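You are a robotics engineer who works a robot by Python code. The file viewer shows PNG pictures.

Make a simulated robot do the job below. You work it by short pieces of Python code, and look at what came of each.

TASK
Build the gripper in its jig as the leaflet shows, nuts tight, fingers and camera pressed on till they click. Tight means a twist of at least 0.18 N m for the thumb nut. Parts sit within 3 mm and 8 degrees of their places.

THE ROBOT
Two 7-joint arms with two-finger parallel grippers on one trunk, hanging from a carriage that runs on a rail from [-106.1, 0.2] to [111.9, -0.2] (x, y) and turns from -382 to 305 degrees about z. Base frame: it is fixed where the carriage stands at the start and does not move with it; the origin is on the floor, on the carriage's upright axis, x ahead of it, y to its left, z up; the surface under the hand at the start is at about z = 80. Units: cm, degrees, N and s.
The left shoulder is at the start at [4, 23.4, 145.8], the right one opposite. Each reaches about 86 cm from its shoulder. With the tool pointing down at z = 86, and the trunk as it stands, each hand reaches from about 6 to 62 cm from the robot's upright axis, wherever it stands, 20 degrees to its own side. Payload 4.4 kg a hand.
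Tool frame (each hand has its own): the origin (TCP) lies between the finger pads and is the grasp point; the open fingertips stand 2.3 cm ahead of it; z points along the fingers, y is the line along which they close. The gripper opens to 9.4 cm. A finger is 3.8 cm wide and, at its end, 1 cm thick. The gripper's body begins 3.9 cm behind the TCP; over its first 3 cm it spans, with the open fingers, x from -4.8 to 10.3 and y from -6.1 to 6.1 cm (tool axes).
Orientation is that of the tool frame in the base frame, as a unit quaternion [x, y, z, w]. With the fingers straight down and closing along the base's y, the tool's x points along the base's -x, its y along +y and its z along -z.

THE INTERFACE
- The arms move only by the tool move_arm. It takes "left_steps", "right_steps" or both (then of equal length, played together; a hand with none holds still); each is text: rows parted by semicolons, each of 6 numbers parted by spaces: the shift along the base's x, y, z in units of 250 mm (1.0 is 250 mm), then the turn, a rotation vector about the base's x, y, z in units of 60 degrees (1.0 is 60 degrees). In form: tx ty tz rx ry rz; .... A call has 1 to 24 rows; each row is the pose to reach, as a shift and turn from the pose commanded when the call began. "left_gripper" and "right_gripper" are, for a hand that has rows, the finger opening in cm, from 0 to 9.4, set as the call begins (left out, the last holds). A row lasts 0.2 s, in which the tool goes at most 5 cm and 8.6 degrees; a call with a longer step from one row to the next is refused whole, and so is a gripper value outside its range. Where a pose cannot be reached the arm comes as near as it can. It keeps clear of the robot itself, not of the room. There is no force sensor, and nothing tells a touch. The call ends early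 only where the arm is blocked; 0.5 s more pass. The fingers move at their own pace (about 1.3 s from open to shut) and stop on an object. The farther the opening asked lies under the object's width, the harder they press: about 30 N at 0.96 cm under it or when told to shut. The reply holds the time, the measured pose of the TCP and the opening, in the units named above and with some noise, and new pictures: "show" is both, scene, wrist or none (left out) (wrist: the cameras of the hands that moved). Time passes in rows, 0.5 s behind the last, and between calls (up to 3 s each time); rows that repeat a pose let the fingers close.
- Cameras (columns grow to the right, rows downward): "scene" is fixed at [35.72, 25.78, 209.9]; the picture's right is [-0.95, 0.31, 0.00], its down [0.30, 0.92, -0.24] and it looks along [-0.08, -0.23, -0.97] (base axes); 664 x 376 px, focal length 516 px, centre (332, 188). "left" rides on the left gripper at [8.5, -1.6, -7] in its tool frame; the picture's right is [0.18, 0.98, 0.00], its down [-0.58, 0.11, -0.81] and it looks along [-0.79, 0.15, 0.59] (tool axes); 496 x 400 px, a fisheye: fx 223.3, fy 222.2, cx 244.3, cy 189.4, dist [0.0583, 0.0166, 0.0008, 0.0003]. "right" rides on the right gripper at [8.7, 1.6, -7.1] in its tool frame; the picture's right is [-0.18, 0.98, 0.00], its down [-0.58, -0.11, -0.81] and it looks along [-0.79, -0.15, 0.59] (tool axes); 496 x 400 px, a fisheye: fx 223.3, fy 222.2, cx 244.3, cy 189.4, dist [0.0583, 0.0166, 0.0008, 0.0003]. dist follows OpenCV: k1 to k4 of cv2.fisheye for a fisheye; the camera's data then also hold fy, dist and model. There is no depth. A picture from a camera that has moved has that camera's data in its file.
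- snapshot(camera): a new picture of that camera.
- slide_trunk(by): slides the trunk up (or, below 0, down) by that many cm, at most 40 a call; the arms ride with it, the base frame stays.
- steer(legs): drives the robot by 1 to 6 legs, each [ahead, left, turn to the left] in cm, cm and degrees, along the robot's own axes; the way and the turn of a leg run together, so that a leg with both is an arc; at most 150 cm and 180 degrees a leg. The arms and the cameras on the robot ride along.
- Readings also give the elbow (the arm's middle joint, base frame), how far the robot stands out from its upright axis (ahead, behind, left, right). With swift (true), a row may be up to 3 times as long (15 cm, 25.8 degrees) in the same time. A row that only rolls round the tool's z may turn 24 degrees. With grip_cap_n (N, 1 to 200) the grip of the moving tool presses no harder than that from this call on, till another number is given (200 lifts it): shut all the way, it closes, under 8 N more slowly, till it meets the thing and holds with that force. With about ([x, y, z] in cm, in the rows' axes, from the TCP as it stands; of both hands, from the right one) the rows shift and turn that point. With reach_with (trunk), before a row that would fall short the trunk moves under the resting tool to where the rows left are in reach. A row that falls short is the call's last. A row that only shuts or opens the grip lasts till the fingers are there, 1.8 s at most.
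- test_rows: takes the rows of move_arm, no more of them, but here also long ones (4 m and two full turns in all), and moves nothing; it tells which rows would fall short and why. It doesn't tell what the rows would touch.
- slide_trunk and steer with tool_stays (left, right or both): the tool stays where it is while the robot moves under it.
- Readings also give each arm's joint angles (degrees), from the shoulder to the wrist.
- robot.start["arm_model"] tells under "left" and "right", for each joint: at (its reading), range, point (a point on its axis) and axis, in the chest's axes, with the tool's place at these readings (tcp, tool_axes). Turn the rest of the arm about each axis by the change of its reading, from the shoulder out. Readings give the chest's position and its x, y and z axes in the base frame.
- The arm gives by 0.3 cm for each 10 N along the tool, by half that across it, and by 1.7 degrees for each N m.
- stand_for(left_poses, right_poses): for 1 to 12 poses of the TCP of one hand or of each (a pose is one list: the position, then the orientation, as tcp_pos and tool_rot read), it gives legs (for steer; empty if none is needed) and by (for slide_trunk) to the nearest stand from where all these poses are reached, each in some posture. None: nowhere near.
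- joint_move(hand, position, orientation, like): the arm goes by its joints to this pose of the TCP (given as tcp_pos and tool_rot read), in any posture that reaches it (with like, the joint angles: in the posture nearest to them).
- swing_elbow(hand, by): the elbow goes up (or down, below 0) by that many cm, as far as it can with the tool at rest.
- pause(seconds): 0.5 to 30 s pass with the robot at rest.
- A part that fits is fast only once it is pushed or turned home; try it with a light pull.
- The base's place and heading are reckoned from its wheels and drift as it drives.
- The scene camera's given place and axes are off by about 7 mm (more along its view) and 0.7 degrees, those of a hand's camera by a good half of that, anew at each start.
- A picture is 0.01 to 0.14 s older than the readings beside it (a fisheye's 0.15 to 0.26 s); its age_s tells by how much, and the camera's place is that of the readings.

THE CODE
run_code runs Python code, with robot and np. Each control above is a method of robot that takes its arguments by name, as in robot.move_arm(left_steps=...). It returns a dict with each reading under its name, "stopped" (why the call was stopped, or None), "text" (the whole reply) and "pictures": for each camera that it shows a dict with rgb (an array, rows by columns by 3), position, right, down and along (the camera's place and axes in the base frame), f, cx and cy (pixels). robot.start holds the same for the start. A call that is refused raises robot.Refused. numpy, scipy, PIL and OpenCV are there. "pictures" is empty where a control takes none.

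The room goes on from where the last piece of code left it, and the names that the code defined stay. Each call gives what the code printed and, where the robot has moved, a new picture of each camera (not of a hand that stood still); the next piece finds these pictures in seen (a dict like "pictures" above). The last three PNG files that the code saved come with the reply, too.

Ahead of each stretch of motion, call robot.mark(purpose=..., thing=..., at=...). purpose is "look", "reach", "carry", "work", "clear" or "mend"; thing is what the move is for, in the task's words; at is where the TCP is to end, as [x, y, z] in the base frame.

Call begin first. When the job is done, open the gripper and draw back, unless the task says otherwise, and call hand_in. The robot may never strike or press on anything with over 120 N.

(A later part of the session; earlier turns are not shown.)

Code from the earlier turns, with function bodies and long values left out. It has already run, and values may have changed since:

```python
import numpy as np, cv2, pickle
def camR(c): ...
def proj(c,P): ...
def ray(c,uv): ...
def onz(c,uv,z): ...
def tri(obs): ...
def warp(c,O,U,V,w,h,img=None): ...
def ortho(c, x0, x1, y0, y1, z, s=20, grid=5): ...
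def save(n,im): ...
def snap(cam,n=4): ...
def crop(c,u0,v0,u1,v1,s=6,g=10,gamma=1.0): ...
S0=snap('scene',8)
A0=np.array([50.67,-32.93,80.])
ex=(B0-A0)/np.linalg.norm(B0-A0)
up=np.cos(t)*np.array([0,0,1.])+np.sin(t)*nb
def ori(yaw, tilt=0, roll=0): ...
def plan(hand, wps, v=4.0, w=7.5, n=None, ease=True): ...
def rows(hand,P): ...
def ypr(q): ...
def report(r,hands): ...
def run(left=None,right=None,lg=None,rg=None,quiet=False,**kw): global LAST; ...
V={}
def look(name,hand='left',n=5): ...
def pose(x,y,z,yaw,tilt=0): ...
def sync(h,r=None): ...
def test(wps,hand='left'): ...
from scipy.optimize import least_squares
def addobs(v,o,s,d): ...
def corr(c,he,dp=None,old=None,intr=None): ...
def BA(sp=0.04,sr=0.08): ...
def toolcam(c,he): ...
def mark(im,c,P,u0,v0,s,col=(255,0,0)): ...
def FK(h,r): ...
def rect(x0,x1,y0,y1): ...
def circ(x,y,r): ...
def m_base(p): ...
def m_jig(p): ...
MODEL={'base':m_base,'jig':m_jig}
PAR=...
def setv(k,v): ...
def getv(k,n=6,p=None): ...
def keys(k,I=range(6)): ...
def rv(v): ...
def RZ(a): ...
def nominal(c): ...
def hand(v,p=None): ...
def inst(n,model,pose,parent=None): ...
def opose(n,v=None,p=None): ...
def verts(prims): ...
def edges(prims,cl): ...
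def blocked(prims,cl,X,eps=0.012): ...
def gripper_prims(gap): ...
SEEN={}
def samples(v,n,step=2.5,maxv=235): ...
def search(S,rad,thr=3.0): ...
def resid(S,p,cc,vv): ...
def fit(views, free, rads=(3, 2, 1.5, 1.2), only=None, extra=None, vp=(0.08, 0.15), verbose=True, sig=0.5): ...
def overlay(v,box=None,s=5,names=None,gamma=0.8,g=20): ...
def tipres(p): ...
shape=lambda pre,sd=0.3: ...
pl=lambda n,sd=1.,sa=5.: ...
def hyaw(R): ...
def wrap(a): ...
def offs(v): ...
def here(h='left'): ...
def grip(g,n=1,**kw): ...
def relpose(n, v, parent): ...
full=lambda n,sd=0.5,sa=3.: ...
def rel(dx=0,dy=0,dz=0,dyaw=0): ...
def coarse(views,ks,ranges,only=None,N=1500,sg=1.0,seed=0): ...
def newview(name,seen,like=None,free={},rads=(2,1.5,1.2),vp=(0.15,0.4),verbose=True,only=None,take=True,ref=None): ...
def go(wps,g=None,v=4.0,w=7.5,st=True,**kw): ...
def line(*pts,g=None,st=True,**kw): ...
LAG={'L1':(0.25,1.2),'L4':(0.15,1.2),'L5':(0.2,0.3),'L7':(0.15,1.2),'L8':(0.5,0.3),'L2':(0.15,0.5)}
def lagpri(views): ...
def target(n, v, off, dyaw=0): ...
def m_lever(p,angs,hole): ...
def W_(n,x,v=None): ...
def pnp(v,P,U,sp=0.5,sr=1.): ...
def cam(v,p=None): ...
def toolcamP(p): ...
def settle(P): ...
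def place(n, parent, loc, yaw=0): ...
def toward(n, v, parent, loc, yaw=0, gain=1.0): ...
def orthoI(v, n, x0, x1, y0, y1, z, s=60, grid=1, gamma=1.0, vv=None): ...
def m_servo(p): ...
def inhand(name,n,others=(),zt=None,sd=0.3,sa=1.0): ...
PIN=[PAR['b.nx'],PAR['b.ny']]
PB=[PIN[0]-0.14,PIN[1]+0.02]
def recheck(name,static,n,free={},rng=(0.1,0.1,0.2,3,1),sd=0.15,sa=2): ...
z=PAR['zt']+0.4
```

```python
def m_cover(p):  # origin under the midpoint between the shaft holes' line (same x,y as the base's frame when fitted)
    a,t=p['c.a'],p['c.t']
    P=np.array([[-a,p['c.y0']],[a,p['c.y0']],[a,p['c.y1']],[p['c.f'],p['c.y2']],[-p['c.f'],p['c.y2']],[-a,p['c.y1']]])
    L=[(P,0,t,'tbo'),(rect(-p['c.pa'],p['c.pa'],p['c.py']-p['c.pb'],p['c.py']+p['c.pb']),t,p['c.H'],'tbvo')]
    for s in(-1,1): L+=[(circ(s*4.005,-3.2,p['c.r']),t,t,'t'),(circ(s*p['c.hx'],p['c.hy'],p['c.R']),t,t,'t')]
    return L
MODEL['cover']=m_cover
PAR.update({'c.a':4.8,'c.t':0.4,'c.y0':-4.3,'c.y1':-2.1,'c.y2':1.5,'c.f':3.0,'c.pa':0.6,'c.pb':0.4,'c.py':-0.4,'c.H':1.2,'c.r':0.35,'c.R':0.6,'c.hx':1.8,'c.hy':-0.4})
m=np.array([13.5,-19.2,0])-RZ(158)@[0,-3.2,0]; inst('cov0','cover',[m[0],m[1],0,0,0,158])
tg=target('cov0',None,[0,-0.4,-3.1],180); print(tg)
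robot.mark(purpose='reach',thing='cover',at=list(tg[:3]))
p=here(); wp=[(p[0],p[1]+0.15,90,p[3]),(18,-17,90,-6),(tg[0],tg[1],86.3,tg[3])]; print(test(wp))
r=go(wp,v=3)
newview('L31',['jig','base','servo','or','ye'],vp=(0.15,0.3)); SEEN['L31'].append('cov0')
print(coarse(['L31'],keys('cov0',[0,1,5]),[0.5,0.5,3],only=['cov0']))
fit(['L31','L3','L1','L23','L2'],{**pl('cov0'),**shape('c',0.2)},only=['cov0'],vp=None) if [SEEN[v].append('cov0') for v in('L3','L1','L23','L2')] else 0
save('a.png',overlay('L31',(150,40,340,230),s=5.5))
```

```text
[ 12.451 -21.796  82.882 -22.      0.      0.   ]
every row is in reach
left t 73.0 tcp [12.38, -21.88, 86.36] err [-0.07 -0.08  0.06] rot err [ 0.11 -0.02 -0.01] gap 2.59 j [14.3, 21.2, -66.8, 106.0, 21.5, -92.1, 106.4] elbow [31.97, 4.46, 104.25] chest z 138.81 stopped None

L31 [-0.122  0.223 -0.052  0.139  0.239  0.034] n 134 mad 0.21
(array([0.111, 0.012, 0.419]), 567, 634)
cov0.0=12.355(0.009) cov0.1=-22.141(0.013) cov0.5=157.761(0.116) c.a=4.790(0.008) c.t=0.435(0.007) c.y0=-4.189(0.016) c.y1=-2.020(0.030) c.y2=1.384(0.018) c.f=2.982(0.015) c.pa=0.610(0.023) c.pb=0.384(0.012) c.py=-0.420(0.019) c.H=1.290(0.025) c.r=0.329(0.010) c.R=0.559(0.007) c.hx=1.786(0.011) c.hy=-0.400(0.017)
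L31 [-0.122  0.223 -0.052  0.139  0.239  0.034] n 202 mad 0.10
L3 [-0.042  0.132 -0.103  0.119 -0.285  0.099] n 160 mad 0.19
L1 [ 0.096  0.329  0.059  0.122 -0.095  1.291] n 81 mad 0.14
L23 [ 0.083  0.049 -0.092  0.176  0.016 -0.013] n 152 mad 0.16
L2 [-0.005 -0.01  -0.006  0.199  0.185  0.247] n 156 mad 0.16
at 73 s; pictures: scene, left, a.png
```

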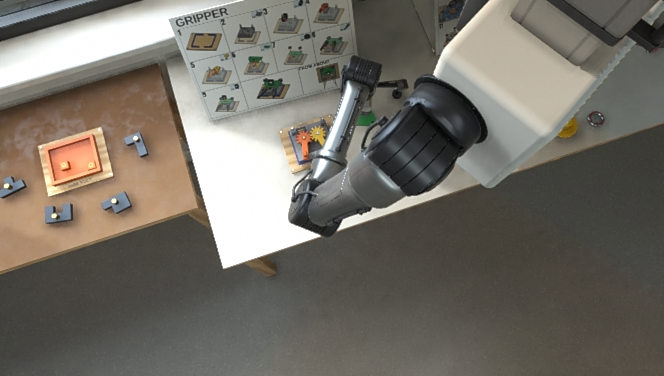

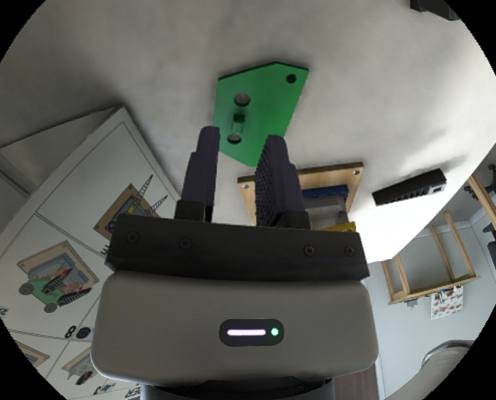

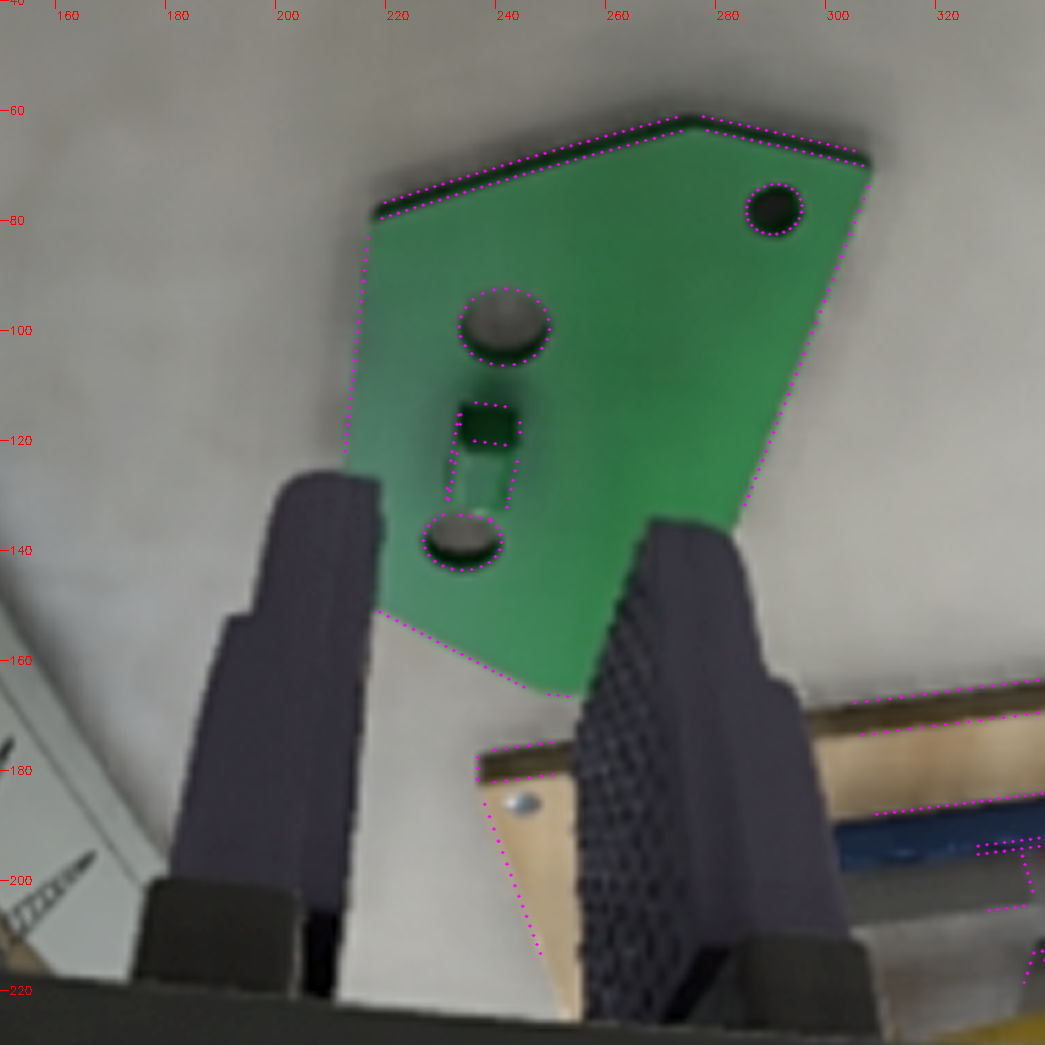

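```python
fit(['L31'],{},vp=(0.15,0.3),rads=(1.5,1.2))
COFF=[0,-0.41,-3.07]
tg=target('cov0',None,COFF,180); tg[:4]-=offs('L31'); print(tg,offs('L31'))
r=go([tg],v=1.0,st=False)
r=grip(0)
inst('covH','cover',COFF+[0,0,180],'hand')
inhand('L32','covH',['jig','base'])
save('a.png',overlay('L32',(150,40,340,230),s=5.5))
```

```text
L31 [-0.127  0.235 -0.057  0.06   0.16   0.018] n 336 mad 0.14
[ 12.691 -21.954  82.851 -22.236   0.      0.   ] [-0.181  0.193  0.001 -0.002]
left t 74.4 tcp [12.64, -22.06, 82.9] err [-0.05 -0.11  0.05] rot err [ 0.11 -0.02  0.22] gap 2.59 j [13.5, 20.2, -67.1, 99.8, 20.4, -86.7, 104.6] elbow [31.1, 4.63, 104.1] chest z 138.81 stopped None
left t 75.3 tcp [12.65, -22.06, 82.89] err [-0.04 -0.11  0.04] rot err [ 0.13  0.09 -0.25] gap 0.69 j [13.6, 20.3, -67.2, 99.8, 20.5, -86.6, 104.2] elbow [30.7, 4.23, 104.12] chest z 138.81 stopped None
covH.0=-0.025(0.014) covH.1=-0.383(0.011) covH.2=-3.052(0.033) covH.3=0.055(0.291) covH.4=0.496(0.504) covH.5=179.781(0.254)
L32 [-0.098  0.223 -0.031  0.092  0.146  0.181] n 253 mad 0.16
on table [ 12.369 -22.121   0.008   0.491   0.639 157.45 ]
at 75 s; pictures: scene, left, a.png
```

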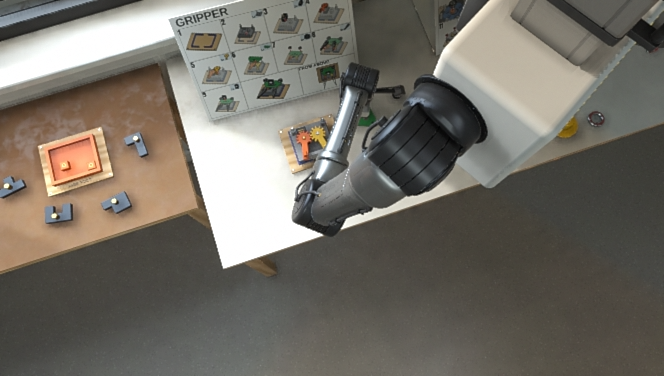

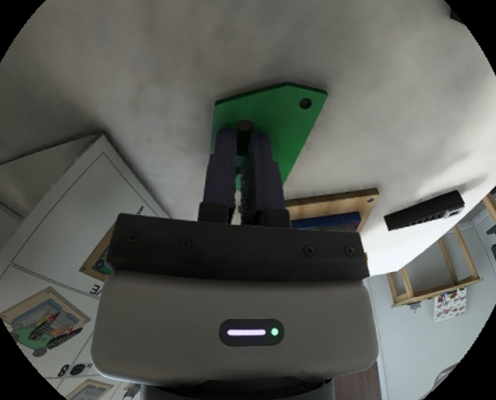

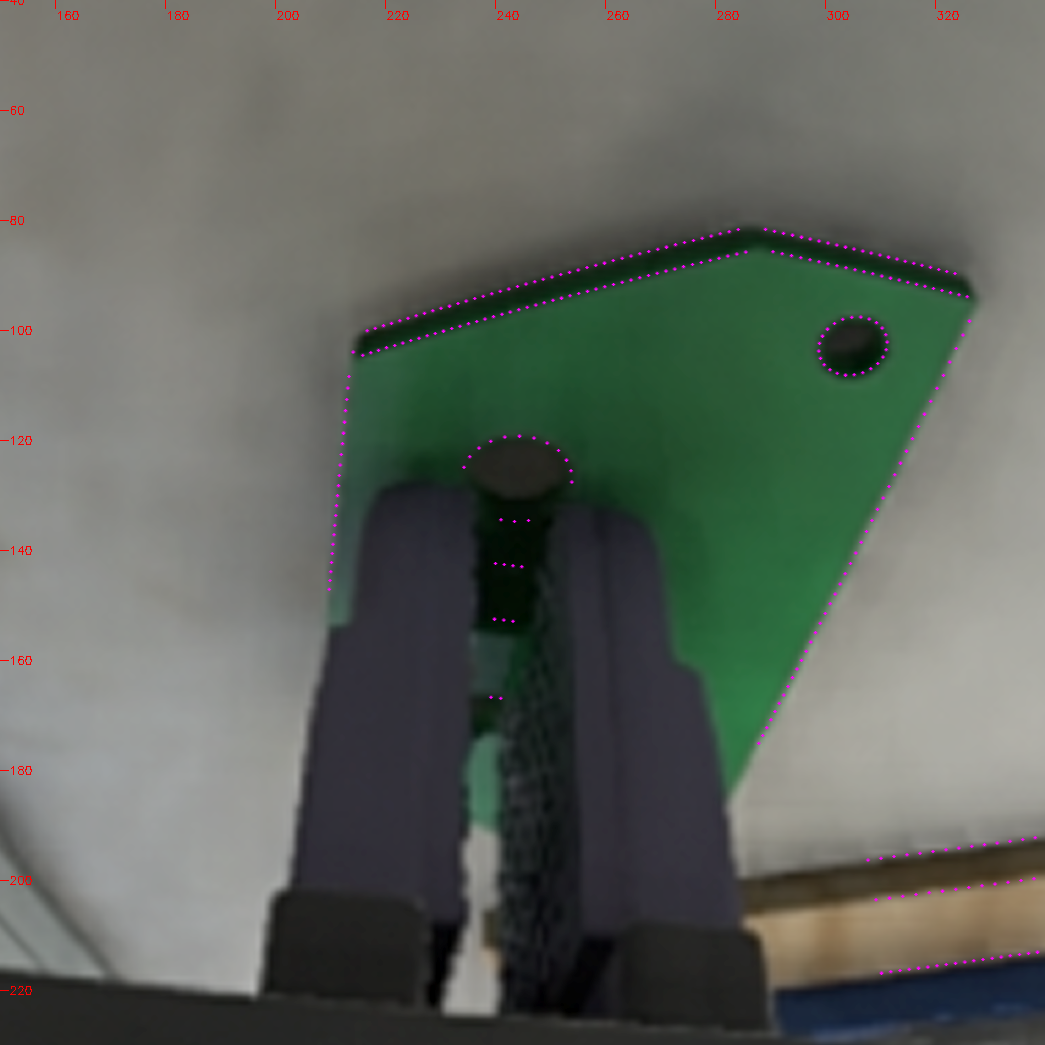

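```python
fit(['L32'],{**full('covH',0.1,0.5),'covH.3':(0,0.2),'covH.4':(0,0.2)},vp=None,rads=(1.5,1.2),only=['covH'])
tg=place('covH','base',[0,0,6.7],0); tg[3]=here()[3]+wrap(tg[3]-here()[3]+180)-180 if tg[3]>0 else tg[3]; print(tg)
robot.mark(purpose='carry',thing='cover',at=list(tg[:3]-[0,0,2.25]))
p=here(); o=np.array([0.0,0.0,0.0,0,0,0])
wp=[(p[0]+0.2,p[1],86.5,p[3]-12),(19.5,-19.5,91.6,-105),tg-o]; print(test(wp))
r=go(wp,v=3,w=8)
ASM=['jig','base','servo','or','ye']
newview('L33',ASM+['covH'],vp=(0.15,0.3),free={**full('covH',0.03,0.4),**pl('base',0.05,0.4)})
print(relpose('covH','L33','base'),offs('L33'))
save('a.png',overlay('L33',(130,10,360,220),s=5,gamma=0.7))
```

```text
covH.0=-0.019(0.011) covH.1=-0.386(0.009) covH.2=-3.038(0.022) covH.3=-0.012(0.159) covH.4=0.068(0.185) covH.5=179.634(0.138)
L32 [-0.098  0.223 -0.031  0.092  0.146  0.181] n 164 mad 0.13
[  26.846  -17.819   90.347 -180.554    0.       0.   ]
every row is in reach
left t 80.0 tcp [26.79, -17.94, 90.32] err [-0.06 -0.12 -0.03] rot err [ 0.11 -0.12 -0.25] gap 0.69 j [51.0, 45.8, -103.8, 116.4, 44.1, -68.8, -36.6] elbow [49.62, 1.02, 120.33] chest z 138.75 stopped None
covH.0=-0.026(0.011) covH.1=-0.383(0.007) covH.2=-3.052(0.019) covH.3=-0.005(0.210) covH.4=0.007(0.295) covH.5=179.481(0.163) base.0=-0.067(0.008) base.1=-0.068(0.014) base.5=-0.037(0.097)
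L33 [ 0.103  0.16  -0.033 -0.076 -0.446  0.634] n 790 mad 0.27
[ 0.152  0.128  6.629  0.398 -0.689  0.046] [ 0.122  0.124 -0.059  0.39 ]
at 80 s; pictures: scene, left, a.png
```

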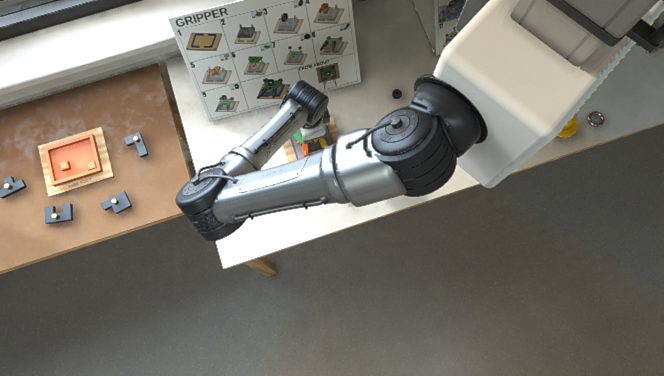

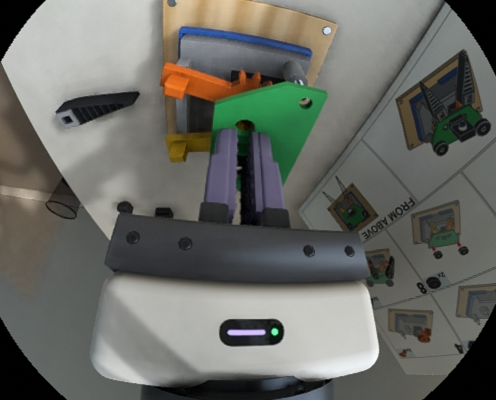

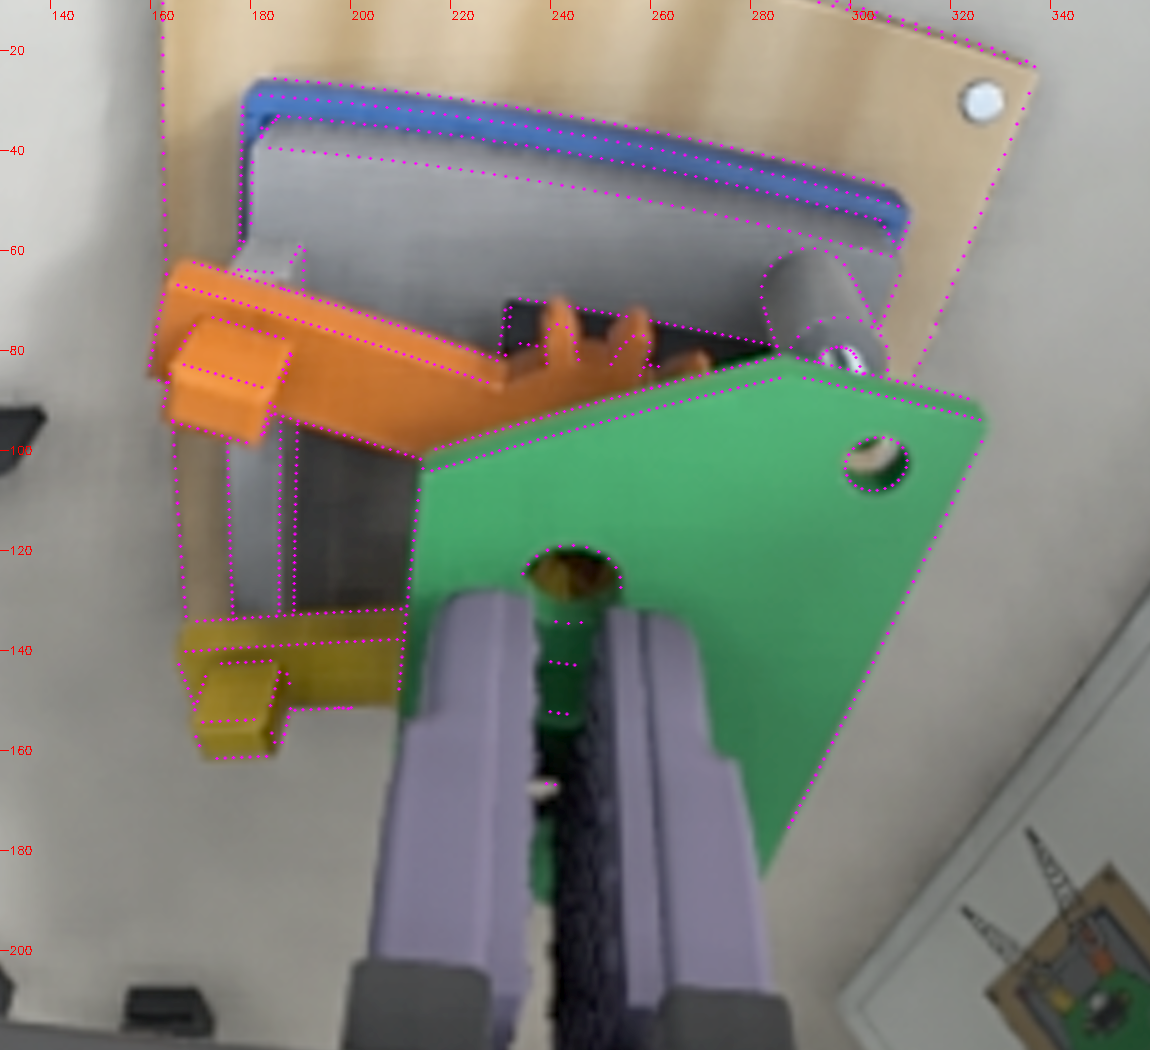

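```python
PAR['base.3']=0.;PAR['base.4']=0.
fit(['L33'],{**full('covH',0.03,0.3),**pl('base',0.05,0.4),'base.2':(0.84,0.02)},vp=(0.15,0.3),rads=(1.5,1.2))
print(relpose('covH','L33','base'),offs('L33'))
r=line(*[toward('covH','L33','base',[0,0,z],0) for z in(6.45,6.25)])
newview('L34',ASM+['covH'],vp=(0.15,0.3),free={**full('covH',0.02,0.3),**pl('base',0.03,0.3)})
print(relpose('covH','L34','base'),offs('L34'))
def pts(im,v,P,box,s,col=(255,255,0)):
    for u in proj(cam(v),np.array(P)): cv2.circle(im,(int(round((u[0]-box[0])*s*4)),int(round((u[1]-box[1])*s*4))),5,col,-1,cv2.LINE_AA,2)
    return im
box=(270,50,340,125); im=overlay('L34',box,s=13,gamma=0.7)
save('a.png',pts(im,'L34',[W_('base',[*q,PAR['b.sh']]) for q in circ(4.005,-3.2,0.2)],box,13))
```

```text
covH.0=-0.025(0.011) covH.1=-0.382(0.007) covH.2=-3.057(0.018) covH.3=0.009(0.189) covH.4=-0.005(0.243) covH.5=179.457(0.143) base.0=-0.056(0.010) base.1=-0.064(0.014) base.5=-0.096(0.098) base.2=0.830(0.016)
L33 [ 0.097  0.127 -0.029  0.085 -0.493  0.623] n 784 mad 0.26
[ 0.157  0.137  6.625  0.208 -0.542  0.071] [ 0.116  0.09  -0.055  0.378]
left t 80.9 tcp [26.63, -18.0, 90.01] err [-0.06 -0.05  0.04] rot err [-0.11  0.   -0.06] gap 0.69 j [50.8, 45.3, -103.8, 115.9, 43.9, -68.6, -36.4] elbow [49.21, 0.81, 120.19] chest z 138.75 stopped None
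covH.0=-0.025(0.009) covH.1=-0.380(0.007) covH.2=-3.058(0.015) covH.3=-0.001(0.182) covH.4=-0.008(0.237) covH.5=179.434(0.142) base.0=-0.056(0.007) base.1=-0.074(0.013) base.5=-0.011(0.090)
L34 [ 0.128  0.13  -0.127  0.177 -0.468  0.191] n 798 mad 0.26
[ 0.024  0.004  6.246  0.146 -0.476 -0.344] [ 0.142  0.09  -0.057  0.143]
at 81 s; pictures: scene, a.png
```

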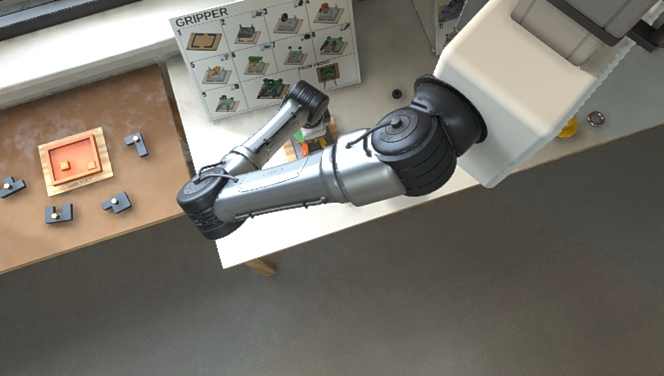

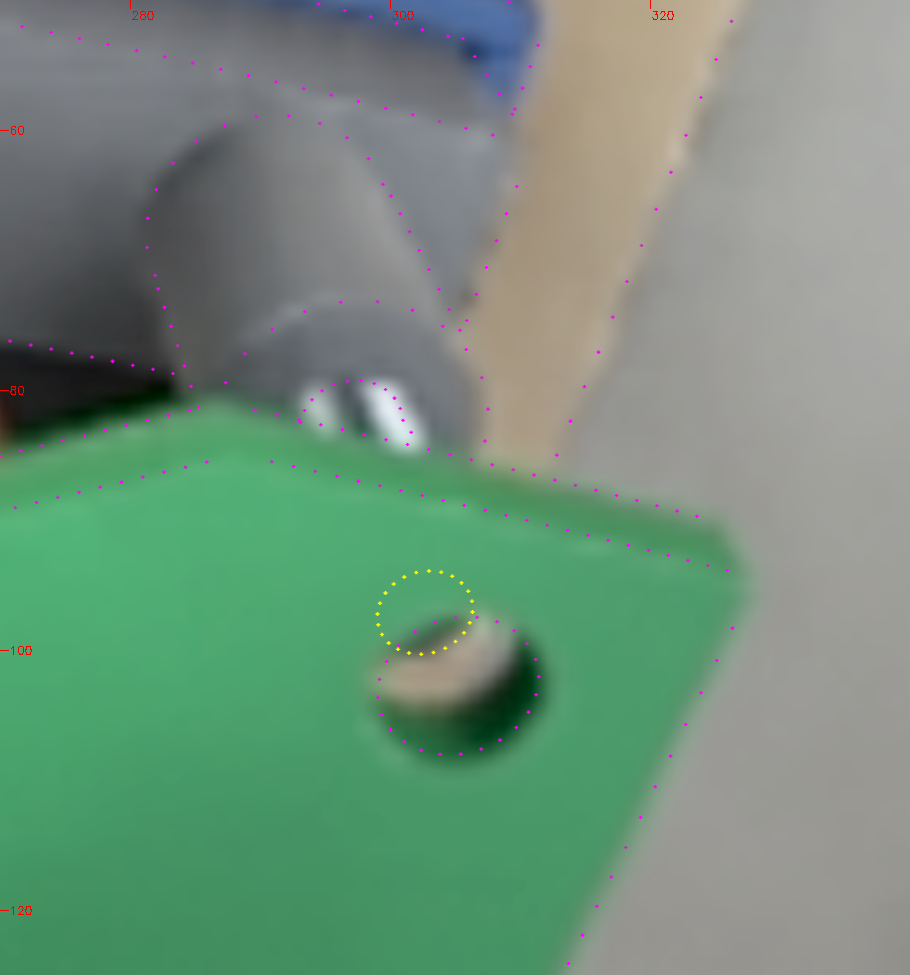

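```python
r=line(*[toward('covH','L34','base',[0,0,z],0) for z in(6.1,5.9,5.7)])
recheck('L35',ASM,'covH',pl('base',0.05,0.4),rng=(0.1,0.1,0.2,2,1),sd=0.08,sa=1.5)
print(relpose('covH','L35','base'),offs('L35'))
save('a.png',overlay('L35',(200,50,345,200),s=6,gamma=0.7))
```

```text
left t 82.0 tcp [26.65, -18.08, 89.39] err [-0.01 -0.12 -0.04] rot err [ 0.11 -0.    0.05] gap 0.69 j [50.2, 44.9, -103.8, 114.8, 43.6, -68.1, -36.2] elbow [49.29, 0.9, 119.86] chest z 138.75 stopped None
covH.0=-0.033(0.013) covH.1=-0.391(0.009) covH.2=-3.032(0.029) covH.3=-0.137(0.295) covH.4=-0.163(0.506) covH.5=179.306(0.243) base.0=-0.058(0.007) base.1=-0.075(0.014) base.5=0.014(0.090)
L35 [ 0.128  0.12  -0.102  0.164 -0.522  0.189] n 816 mad 0.26
[ 0.014  0.033  5.695  0.401 -0.38  -0.106] [ 0.144  0.105 -0.089  0.188]
at 82 s; pictures: scene, left, a.png
```

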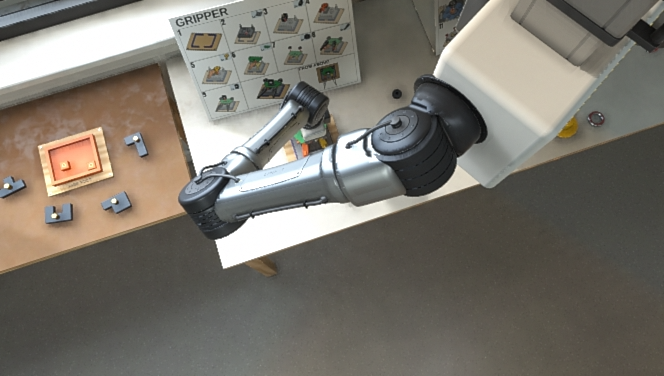

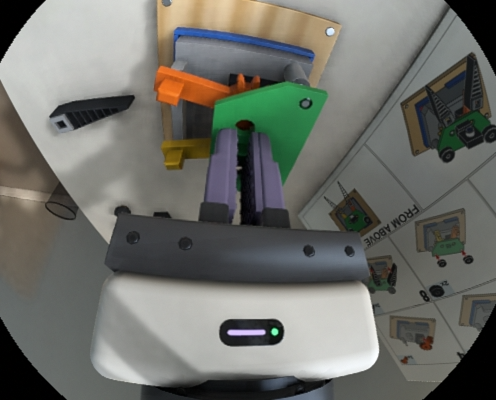

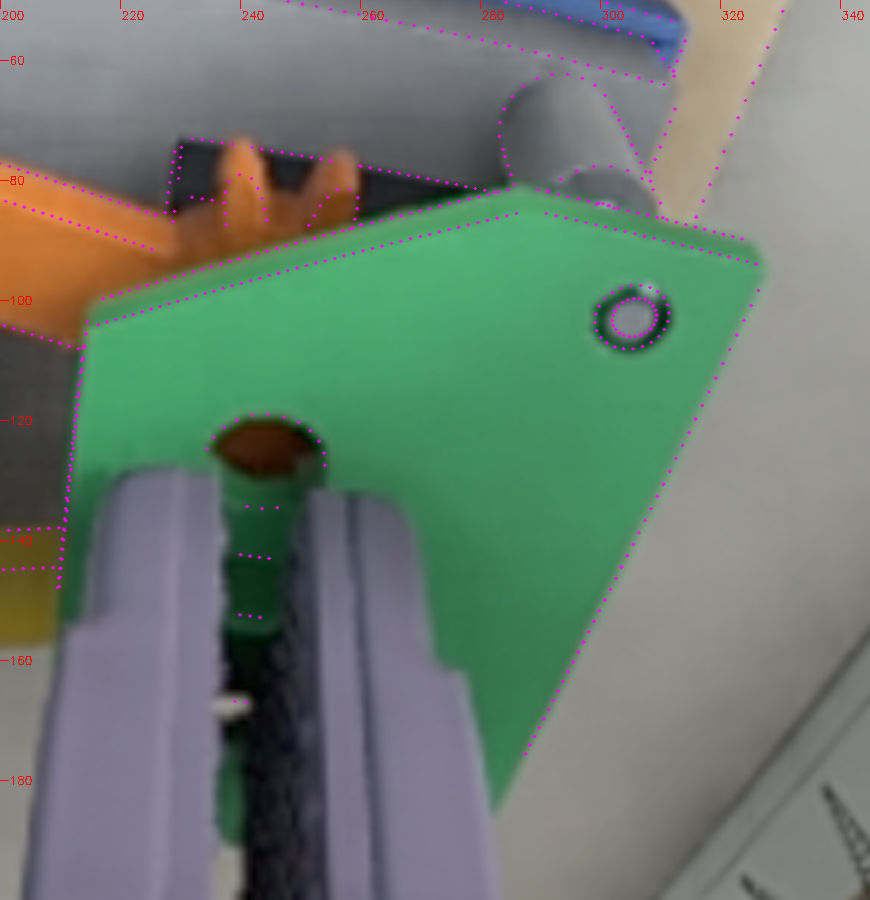

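```python
r=line(*[toward('covH','L35','base',[0,0,z],0) for z in(5.3,4.9,4.6,4.4)],st=False)
robot.mark(purpose='clear',thing='cover',at=list(here()[:3]+[0,0,3]))
r=grip(2.0)
inst('cov','cover',[0,0,4.42,0,0,0],'base')
newview('L36',ASM+['cov'],vp=(0.15,0.3),free={**full('cov',0.1,1.),**pl('base',0.05,0.4)})
ASM=ASM+['cov']
save('a.png',overlay('L36',(150,50,345,200),s=6,gamma=0.7))
S3=snap('scene',6)
save('b.png',np.hstack([ortho(S0,-4,8,-28,1,81,s=32,grid=2),ortho(cam('L33'),-4,8,-28,1,81,s=32,grid=2),ortho(cam('L31'),-4,8,-28,1,81,s=32,grid=2)]))
```

```text
left t 83.1 tcp [26.65, -18.07, 88.17] err [-0.   -0.08  0.04] rot err [ 0.11 -0.   -0.05] gap 0.69 j [49.3, 44.1, -104.0, 112.8, 43.0, -66.9, -36.6] elbow [48.97, 1.04, 119.29] chest z 138.75 stopped None
left t 83.8 tcp [26.61, -18.18, 88.02] err [-0.04 -0.19 -0.11] rot err [ 0.11 -0.   -0.05] gap 1.98 j [49.2, 44.0, -104.0, 112.6, 43.0, -66.8, -36.7] elbow [48.68, 0.84, 118.92] chest z 138.75 stopped None
cov.0=-0.010(0.018) cov.1=-0.035(0.012) cov.2=4.348(0.024) cov.3=-1.392(0.353) cov.4=-0.348(0.222) cov.5=-0.245(0.206) base.0=-0.048(0.006) base.1=-0.053(0.013) base.5=0.097(0.084)
L36 [ 0.073  0.063 -0.101 -0.174 -0.652  0.249] n 857 mad 0.25
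at 84 s; pictures: scene, left, a.png, b.png
```

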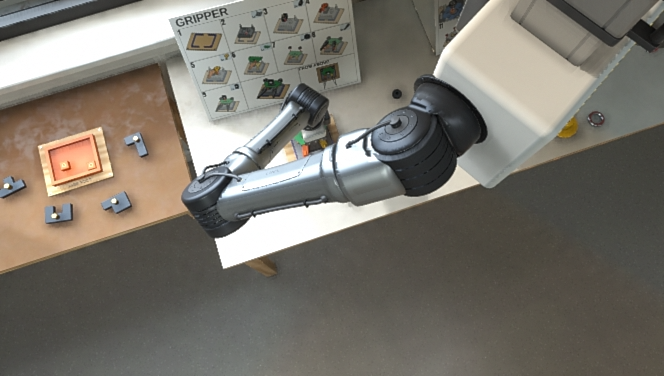

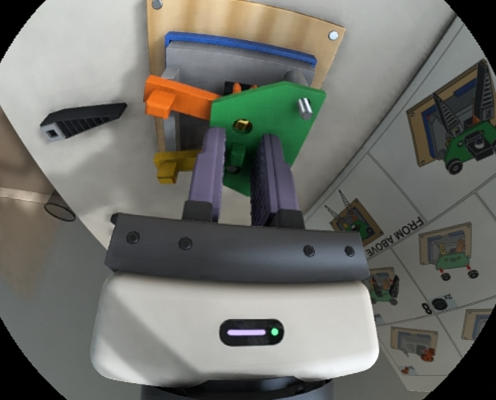

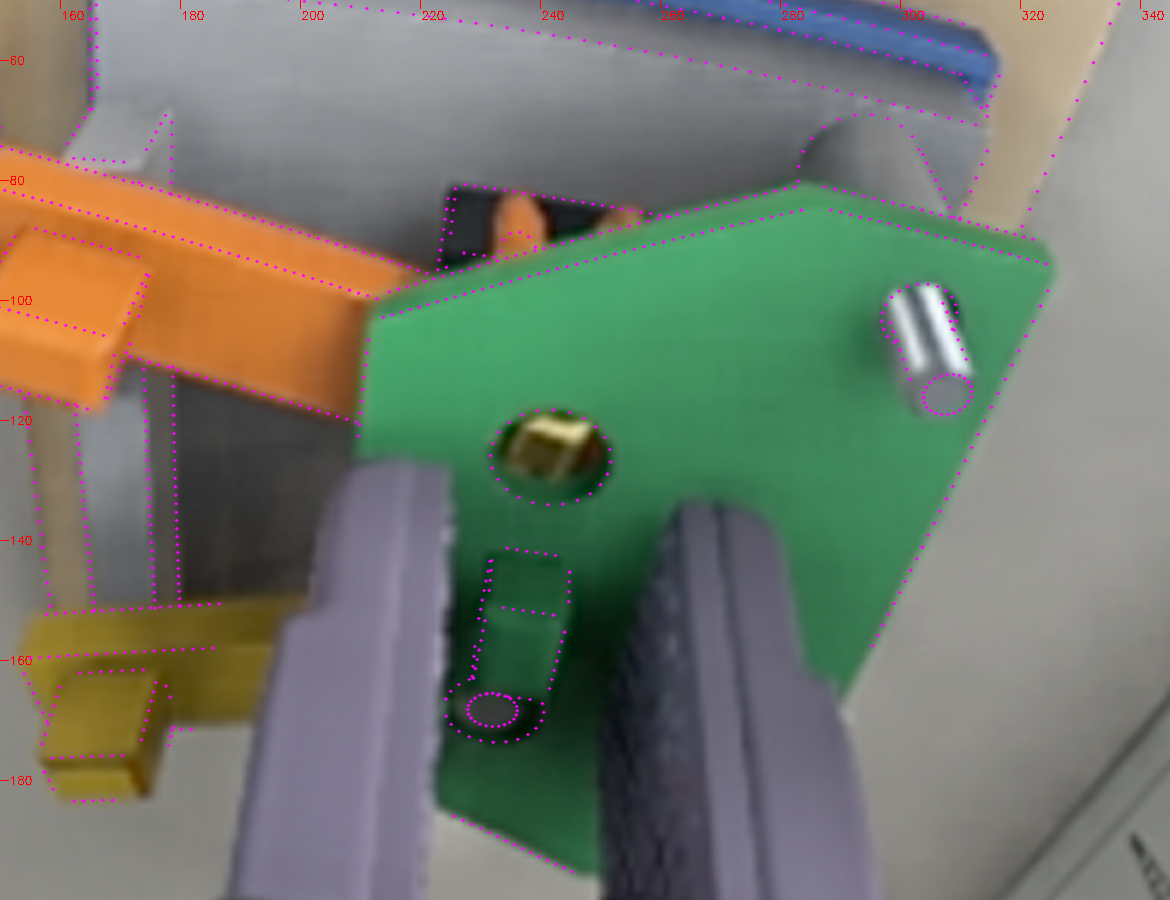

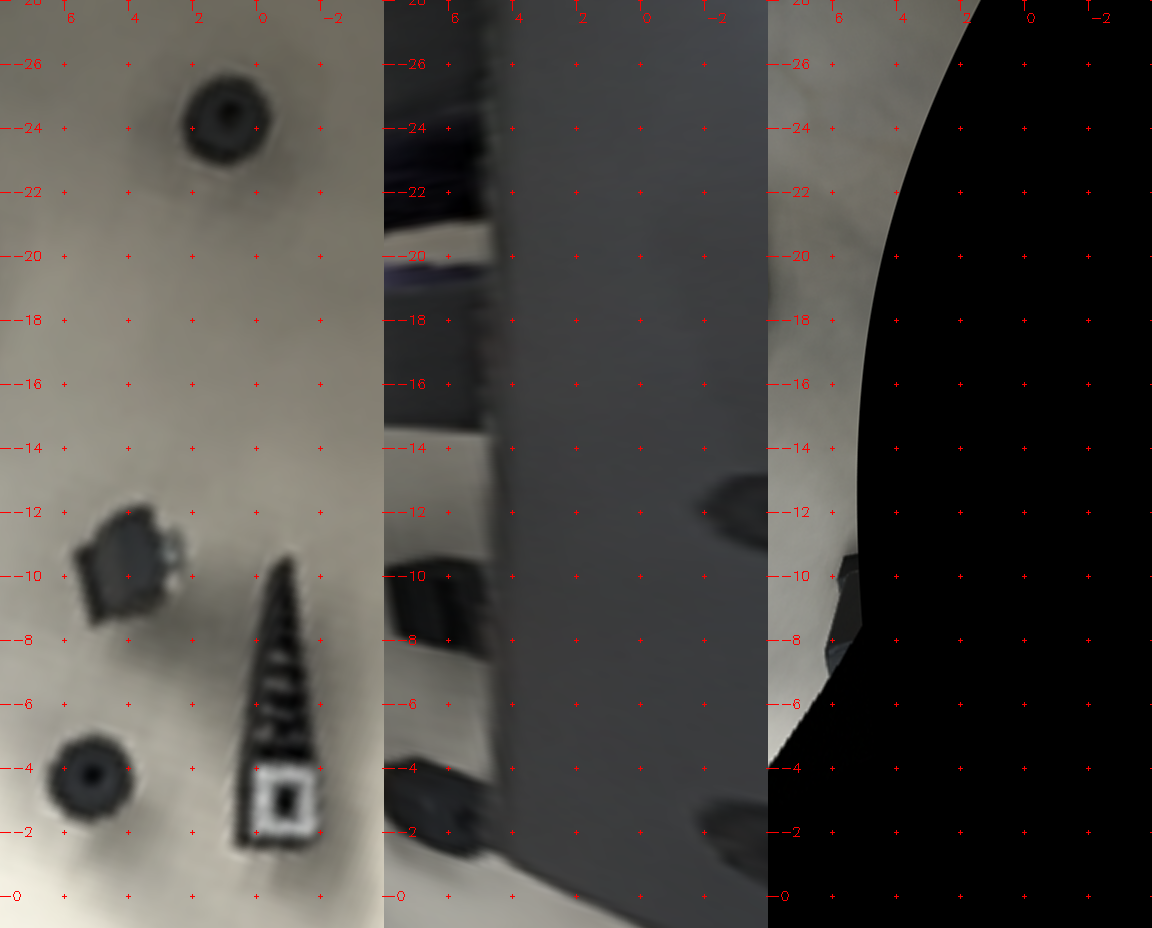

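```python
robot.mark(purpose='reach',thing='thumb nut',at=[1,-23.2,83])
p=here(); wp=[(p[0],p[1],90.6,p[3]),(14,-20.5,91,-135),(1.0,-23.2,86,-90)]; print(test(wp))
r=go(wp,g=4.4,v=3.5,w=8)
look('L37'); hand('L37'); SEEN['L37']=[]
save('a.png',crop(V['L37'],200,80,280,150,s=12,gamma=0.6))
```

```text
every row is in reach
left t 87.1 tcp [0.95, -23.24, 86.02] err [-0.05 -0.04  0.02] rot err [ 0.24  0.08 -0.08] gap 4.42 j [23.5, 9.1, -85.0, 98.0, 24.5, -91.1, 55.8] elbow [27.15, -4.29, 104.49] chest z 138.69 stopped None
at 87 s; pictures: scene, left, a.png
```

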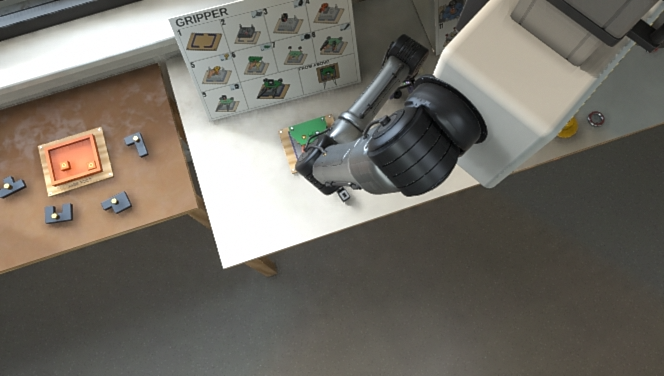

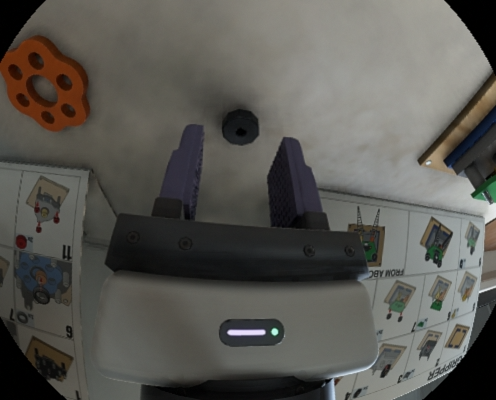

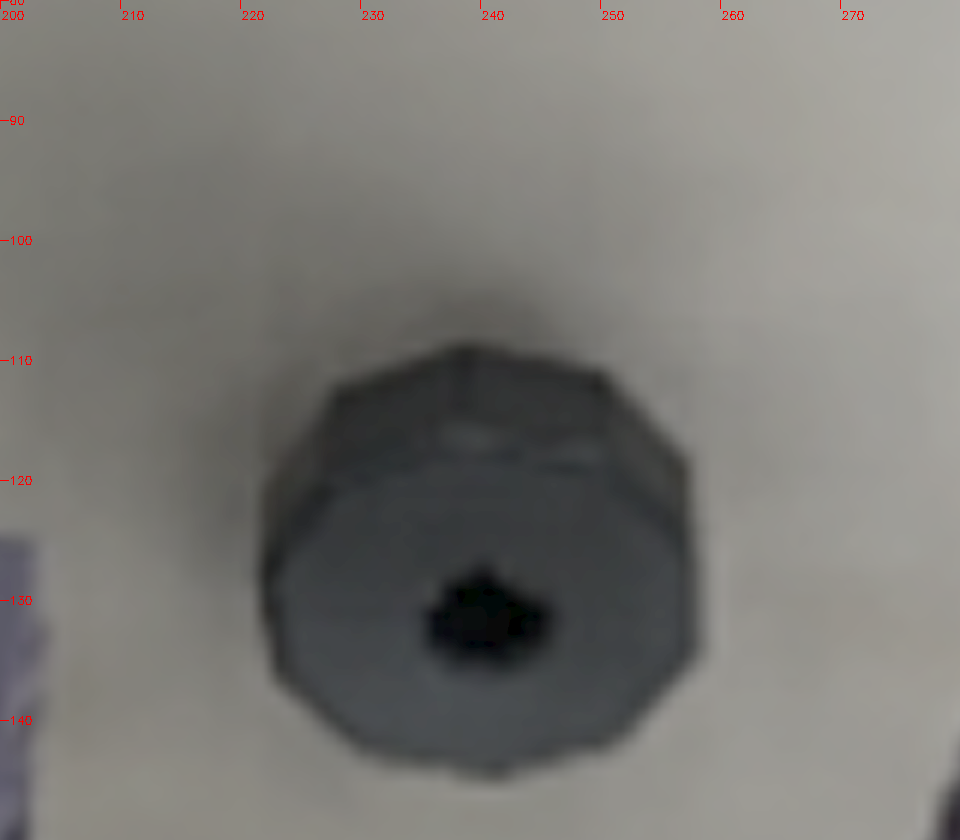

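```python
def ngon(n,R,a0=0): a=np.radians(a0+np.arange(n)*360/n); return R*np.c_[np.cos(a),np.sin(a)]
NN=10
MODEL['nut']=lambda p:[(ngon(NN,p['n.R']),p['n.z0'],p['n.h'],'tbvo'),(circ(0,0,p['n.r']),p['n.h'],p['n.h'],'t')]
PAR.update({'n.R':1.33,'n.h':1.1,'n.z0':0.,'n.r':0.33})
c=cam('L37')
for z in(0,0.4):
    B=onz(c,np.array([(222,121),(228,112.5),(239,108.7),(250,111),(257.3,118.5)]),PAR['zt']+z)[:,:2]
    s=least_squares(lambda x:np.linalg.norm(B-x[:2],axis=1)-x[2],[1,-23,1.3]); print(z,s.x,np.degrees(np.arctan2(*(B-s.x[:2]).T[::-1])),[onz(c,np.array([240.5,132]),PAR['zt']+h)[:2] for h in(1,1.2,1.4,1.6)])
SEEN['L37']=['jig','base']; coarse(['L37'],keys('L37',[0,1,2,5]),[0.3,0.3,0.2,0.7]); fit(['L37'],{},vp=(0.12,0.2),rads=(2,1.5,1.2))
save('a.png',np.hstack([ortho(cam('L37'),-1,3,-26,-21,PAR['zt']+z,s=130,grid=1) for z in (0,1.2)])*1.7)
save('b.png',crop(V['L3'],30,160,62,190,s=20,gamma=0.6))
s=110; O=A0+up*18.3+ex*27
save('c.png',np.hstack([255*(warp(cam(v),O,ex/s,-up/s,5*s,4*s)/140.)**0.8 for v in('L35','L1')]))
```

```text
0 [  1.148 -23.938   1.374] [177.197 138.894 102.376  68.223  31.665] [array([  1.179, -23.908]), array([  1.155, -23.749]), array([  1.131, -23.589]), array([  1.107, -23.43 ])]
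0.4 [  1.104 -23.641   1.334] [177.197 138.894 102.376  68.223  31.665] [array([  1.179, -23.908]), array([  1.155, -23.749]), array([  1.131, -23.589]), array([  1.107, -23.43 ])]

L37 [ 0.089  0.452 -0.066  0.166  0.065  0.292] n 259 mad 0.19
at 87 s; pictures: a.png, b.png, c.png
```

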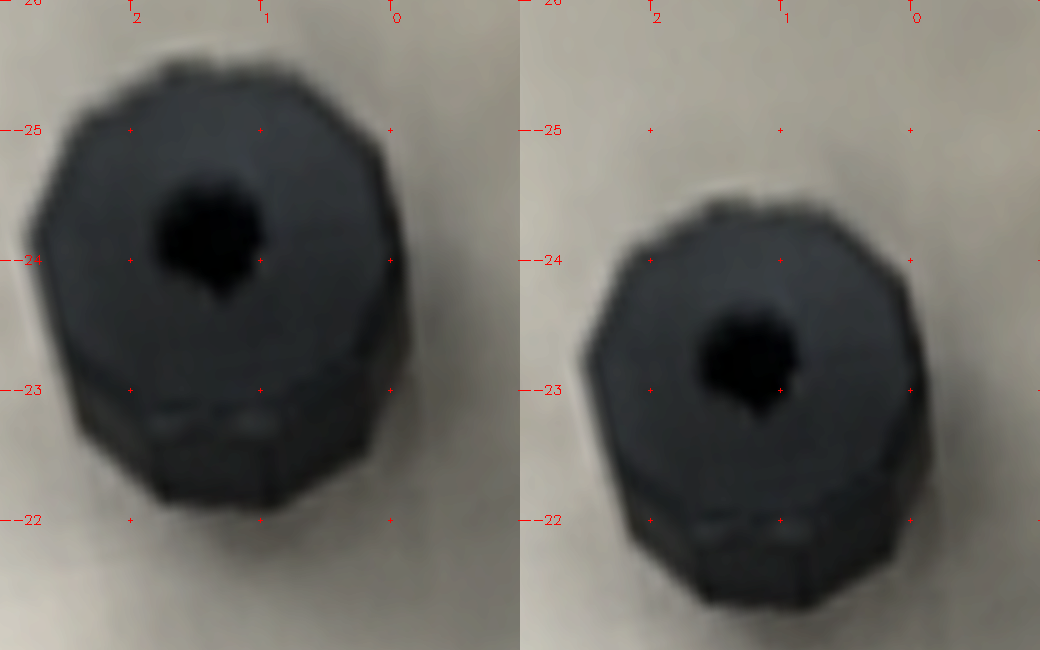

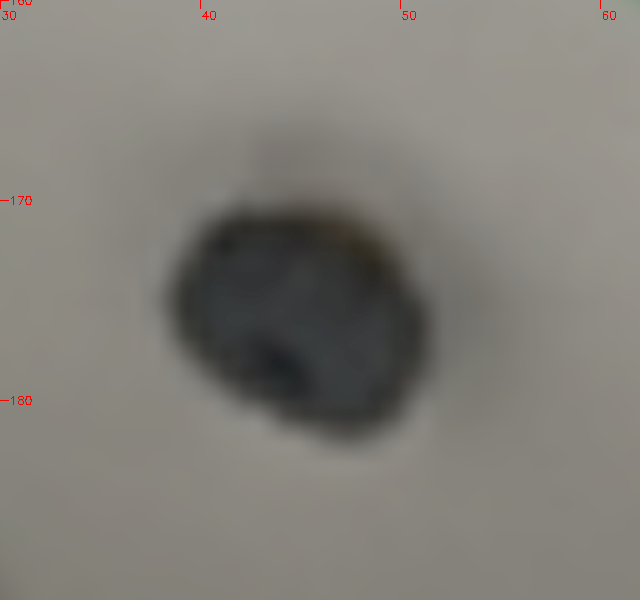

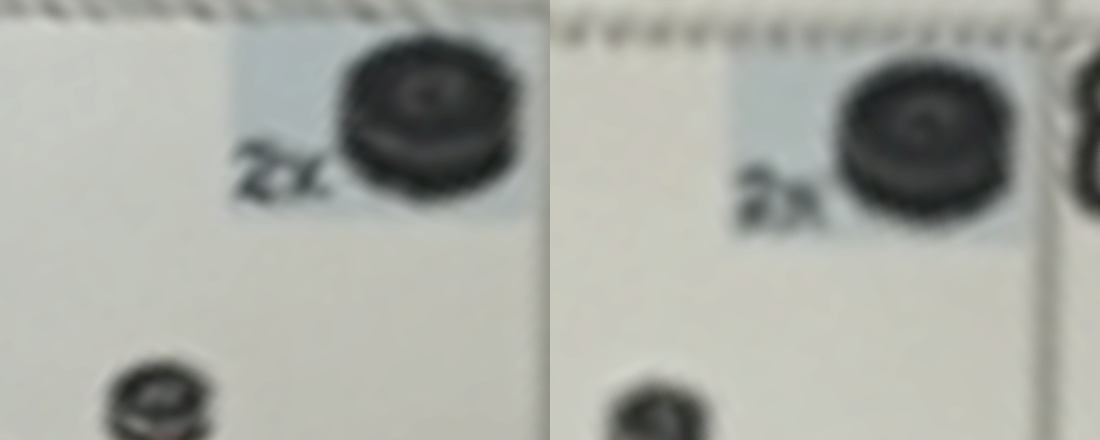

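```python
for v in V:
    if v[0]=='L' and v not in LAG and 'cmd' in V[v] and v+'.0' in PAR and [n for n in SEEN.get(v,[]) if n=='jig']: print(v,V[v]['cmd'][0].round(1),round(V[v]['cmd'][1]),getv(v).round(2))
PAR.update({'n.R':1.335,'n.h':1.45,'n.z0':0.4,'n.r':0.36})
inst('nutA0','nut',[1.19,-23.2,0,0,0,31.7]); SEEN['L37'].append('nutA0')
coarse(['L37'],keys('nutA0',[0,1,5]),[0.2,0.3,3],only=['nutA0'])
fit(['L37'],{**pl('nutA0'),'n.R':0.1,'n.h':0.1,'n.r':0.1},vp=None,only=['nutA0'],rads=(1.5,1.2))
save('a.png',overlay('L37',(210,95,270,155),s=13,gamma=0.6))
NOFF=[0,0,-2.85]
tg=target('nutA0',None,NOFF,-108); tg[:4]-=offs('L37'); print(tg)
r=go([tg],v=1.0,st=False)
r=grip(0)
inst('nutH','nut',NOFF+[0,0,108],'hand')
inhand('L38','nutH',['jig','base'],sd=0.2,sa=0.5)
save('b.png',overlay('L38',(200,110,280,190),s=11,gamma=0.6))
```

```text
L3 [ 41.9 -21.   95.6] -120 [-0.04  0.13 -0.1   0.12 -0.28  0.1 ]
L8b [ 26.8 -17.4  85. ] 0 [-0.08  0.15  0.48 -0.02  0.21 -0.59]
L8c [ 26.8 -17.4  85. ] 0 [-0.08  0.08  0.02 -0.03  0.07 -0.13]
L9 [ 26.9 -17.5  84.4] -1 [-0.1   0.09  0.1  -0.08 -0.34 -0.14]
L10 [ 26.9 -17.5  83.8] -1 [-0.19  0.06  0.02 -0.25  0.08 -0.02]
L11 [51.9 -8.3 88.5] -85 [ 0.11 -0.   -0.01 -0.01 -0.21  0.33]
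L13 [51.4 -0.9 84.1] -77 [ 0.21 -0.01 -0.12  0.01 -0.16  0.2 ]
L14 [ 28.2 -19.   87.6] -1 [-0.12 -0.06  0.12  0.06  0.09 -0.02]
L15 [ 28.3 -18.9  86.9] -1 [-0.16  0.02  0.01 -0.03  0.03 -0.18]
L16 [ 28.3 -19.   86.4] -1 [-0.24  0.02  0.05  0.05 -0.14 -0.06]
L17 [ 28.3 -19.   85.1] -1 [-0.13 -0.02  0.04 -0.16  0.18  0.  ]
L18 [45.1  1.7 86.3] 9 [ 0.11 -0.19  0.09  0.   -0.02 -0.09]
L20 [ 30.  -13.4  89.1] -13 [-0.06  0.18 -0.13 -0.26  0.17  0.13]
L21 [ 29.9 -13.6  88.2] -13 [-0.1   0.15  0.08 -0.43  0.17  0.02]
L22 [ 29.9 -13.5  87.2] -13 [-0.1   0.11 -0.08 -0.26  0.11 -0.03]
L23 [37.  -3.7 86. ] -80 [ 0.08  0.05 -0.09  0.18  0.02 -0.01]
L24 [36.9 -3.8 83.4] -80 [ 0.06 -0.07 -0.12  0.13 -0.22 -0.06]
L25 [ 24.4 -13.5  89.4] 12 [-0.06  0.1  -0.1  -0.16  0.09 -0.43]
L26 [ 24.3 -13.5  88. ] 12 [-0.06  0.07  0.22 -0.21  0.22 -0.13]
L27 [ 24.2 -13.5  89. ] 12 [-0.02  0.04 -0.13 -0.18  0.11 -0.09]
L27b [ 24.2 -13.5  89. ] 12 [-0.02  0.04 -0.13 -0.15  0.11 -0.09]
L28 [ 24.1 -13.4  88.4] 12 [-0.04  0.04  0.17 -0.23 -0.06 -0.05]
L29 [ 24.1 -13.4  87.7] 12 [-0.05  0.09 -0.05 -0.2   0.26 -0.17]
L30 [ 24.2 -13.4  87.4] 12 [-0.02  0.28 -0.06 -0.18  0.17 -0.17]
L31 [ 12.5 -21.8  86.3] -22 [-0.13  0.24 -0.06  0.06  0.16  0.02]
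L32 [ 12.7 -22.   82.9] -22 [-0.1   0.22 -0.03  0.09  0.15  0.18]
L33 [ 26.8 -17.8  90.3] -181 [ 0.1   0.13 -0.03  0.09 -0.49  0.62]
L34 [ 26.7 -18.   90. ] -181 [ 0.13  0.13 -0.13  0.18 -0.47  0.19]
L35 [ 26.7 -18.   89.4] -180 [ 0.13  0.12 -0.1   0.16 -0.52  0.19]
L36 [ 26.7 -18.   88.1] -180 [ 0.07  0.06 -0.1  -0.17 -0.65  0.25]
L37 [  1.  -23.2  86. ] -90 [ 0.09  0.45 -0.07  0.17  0.07  0.29]
nutA0.0=1.184(0.009) nutA0.1=-23.080(0.025) nutA0.5=33.853(1.422) n.R=1.326(0.012) n.h=1.350(0.041) n.r=0.354(0.021)
L37 [ 0.089  0.452 -0.066  0.166  0.065  0.292] n 64 mad 0.26
[  1.129 -23.532  82.627 -74.332   0.      0.   ]
left t 88.4 tcp [1.16, -23.57, 82.62] err [ 0.03 -0.04 -0.01] rot err [0.07 0.09 0.18] gap 4.42 j [18.8, 7.9, -80.9, 91.6, 19.9, -86.9, 66.0] elbow [25.6, -1.87, 103.23] chest z 138.69 stopped None
left t 89.4 tcp [1.16, -23.57, 82.61] err [ 0.03 -0.04 -0.02] rot err [0.07 0.09 0.18] gap 2.48 j [18.8, 8.0, -80.9, 91.6, 19.9, -86.9, 66.0] elbow [25.6, -1.87, 103.23] chest z 138.69 stopped None
nutH.0=0.005(0.067) nutH.1=0.036(0.019) nutH.2=-2.781(0.063) nutH.3=0.022(0.478) nutH.4=0.073(0.469) nutH.5=104.776(0.494)
L38 [-0.006  0.314 -0.053  0.187  0.169  0.38 ] n 458 mad 0.28
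on table [  1.157 -23.201   0.007   0.215   0.299  30.98 ]
at 89 s; pictures: scene, left, a.png, b.png
```

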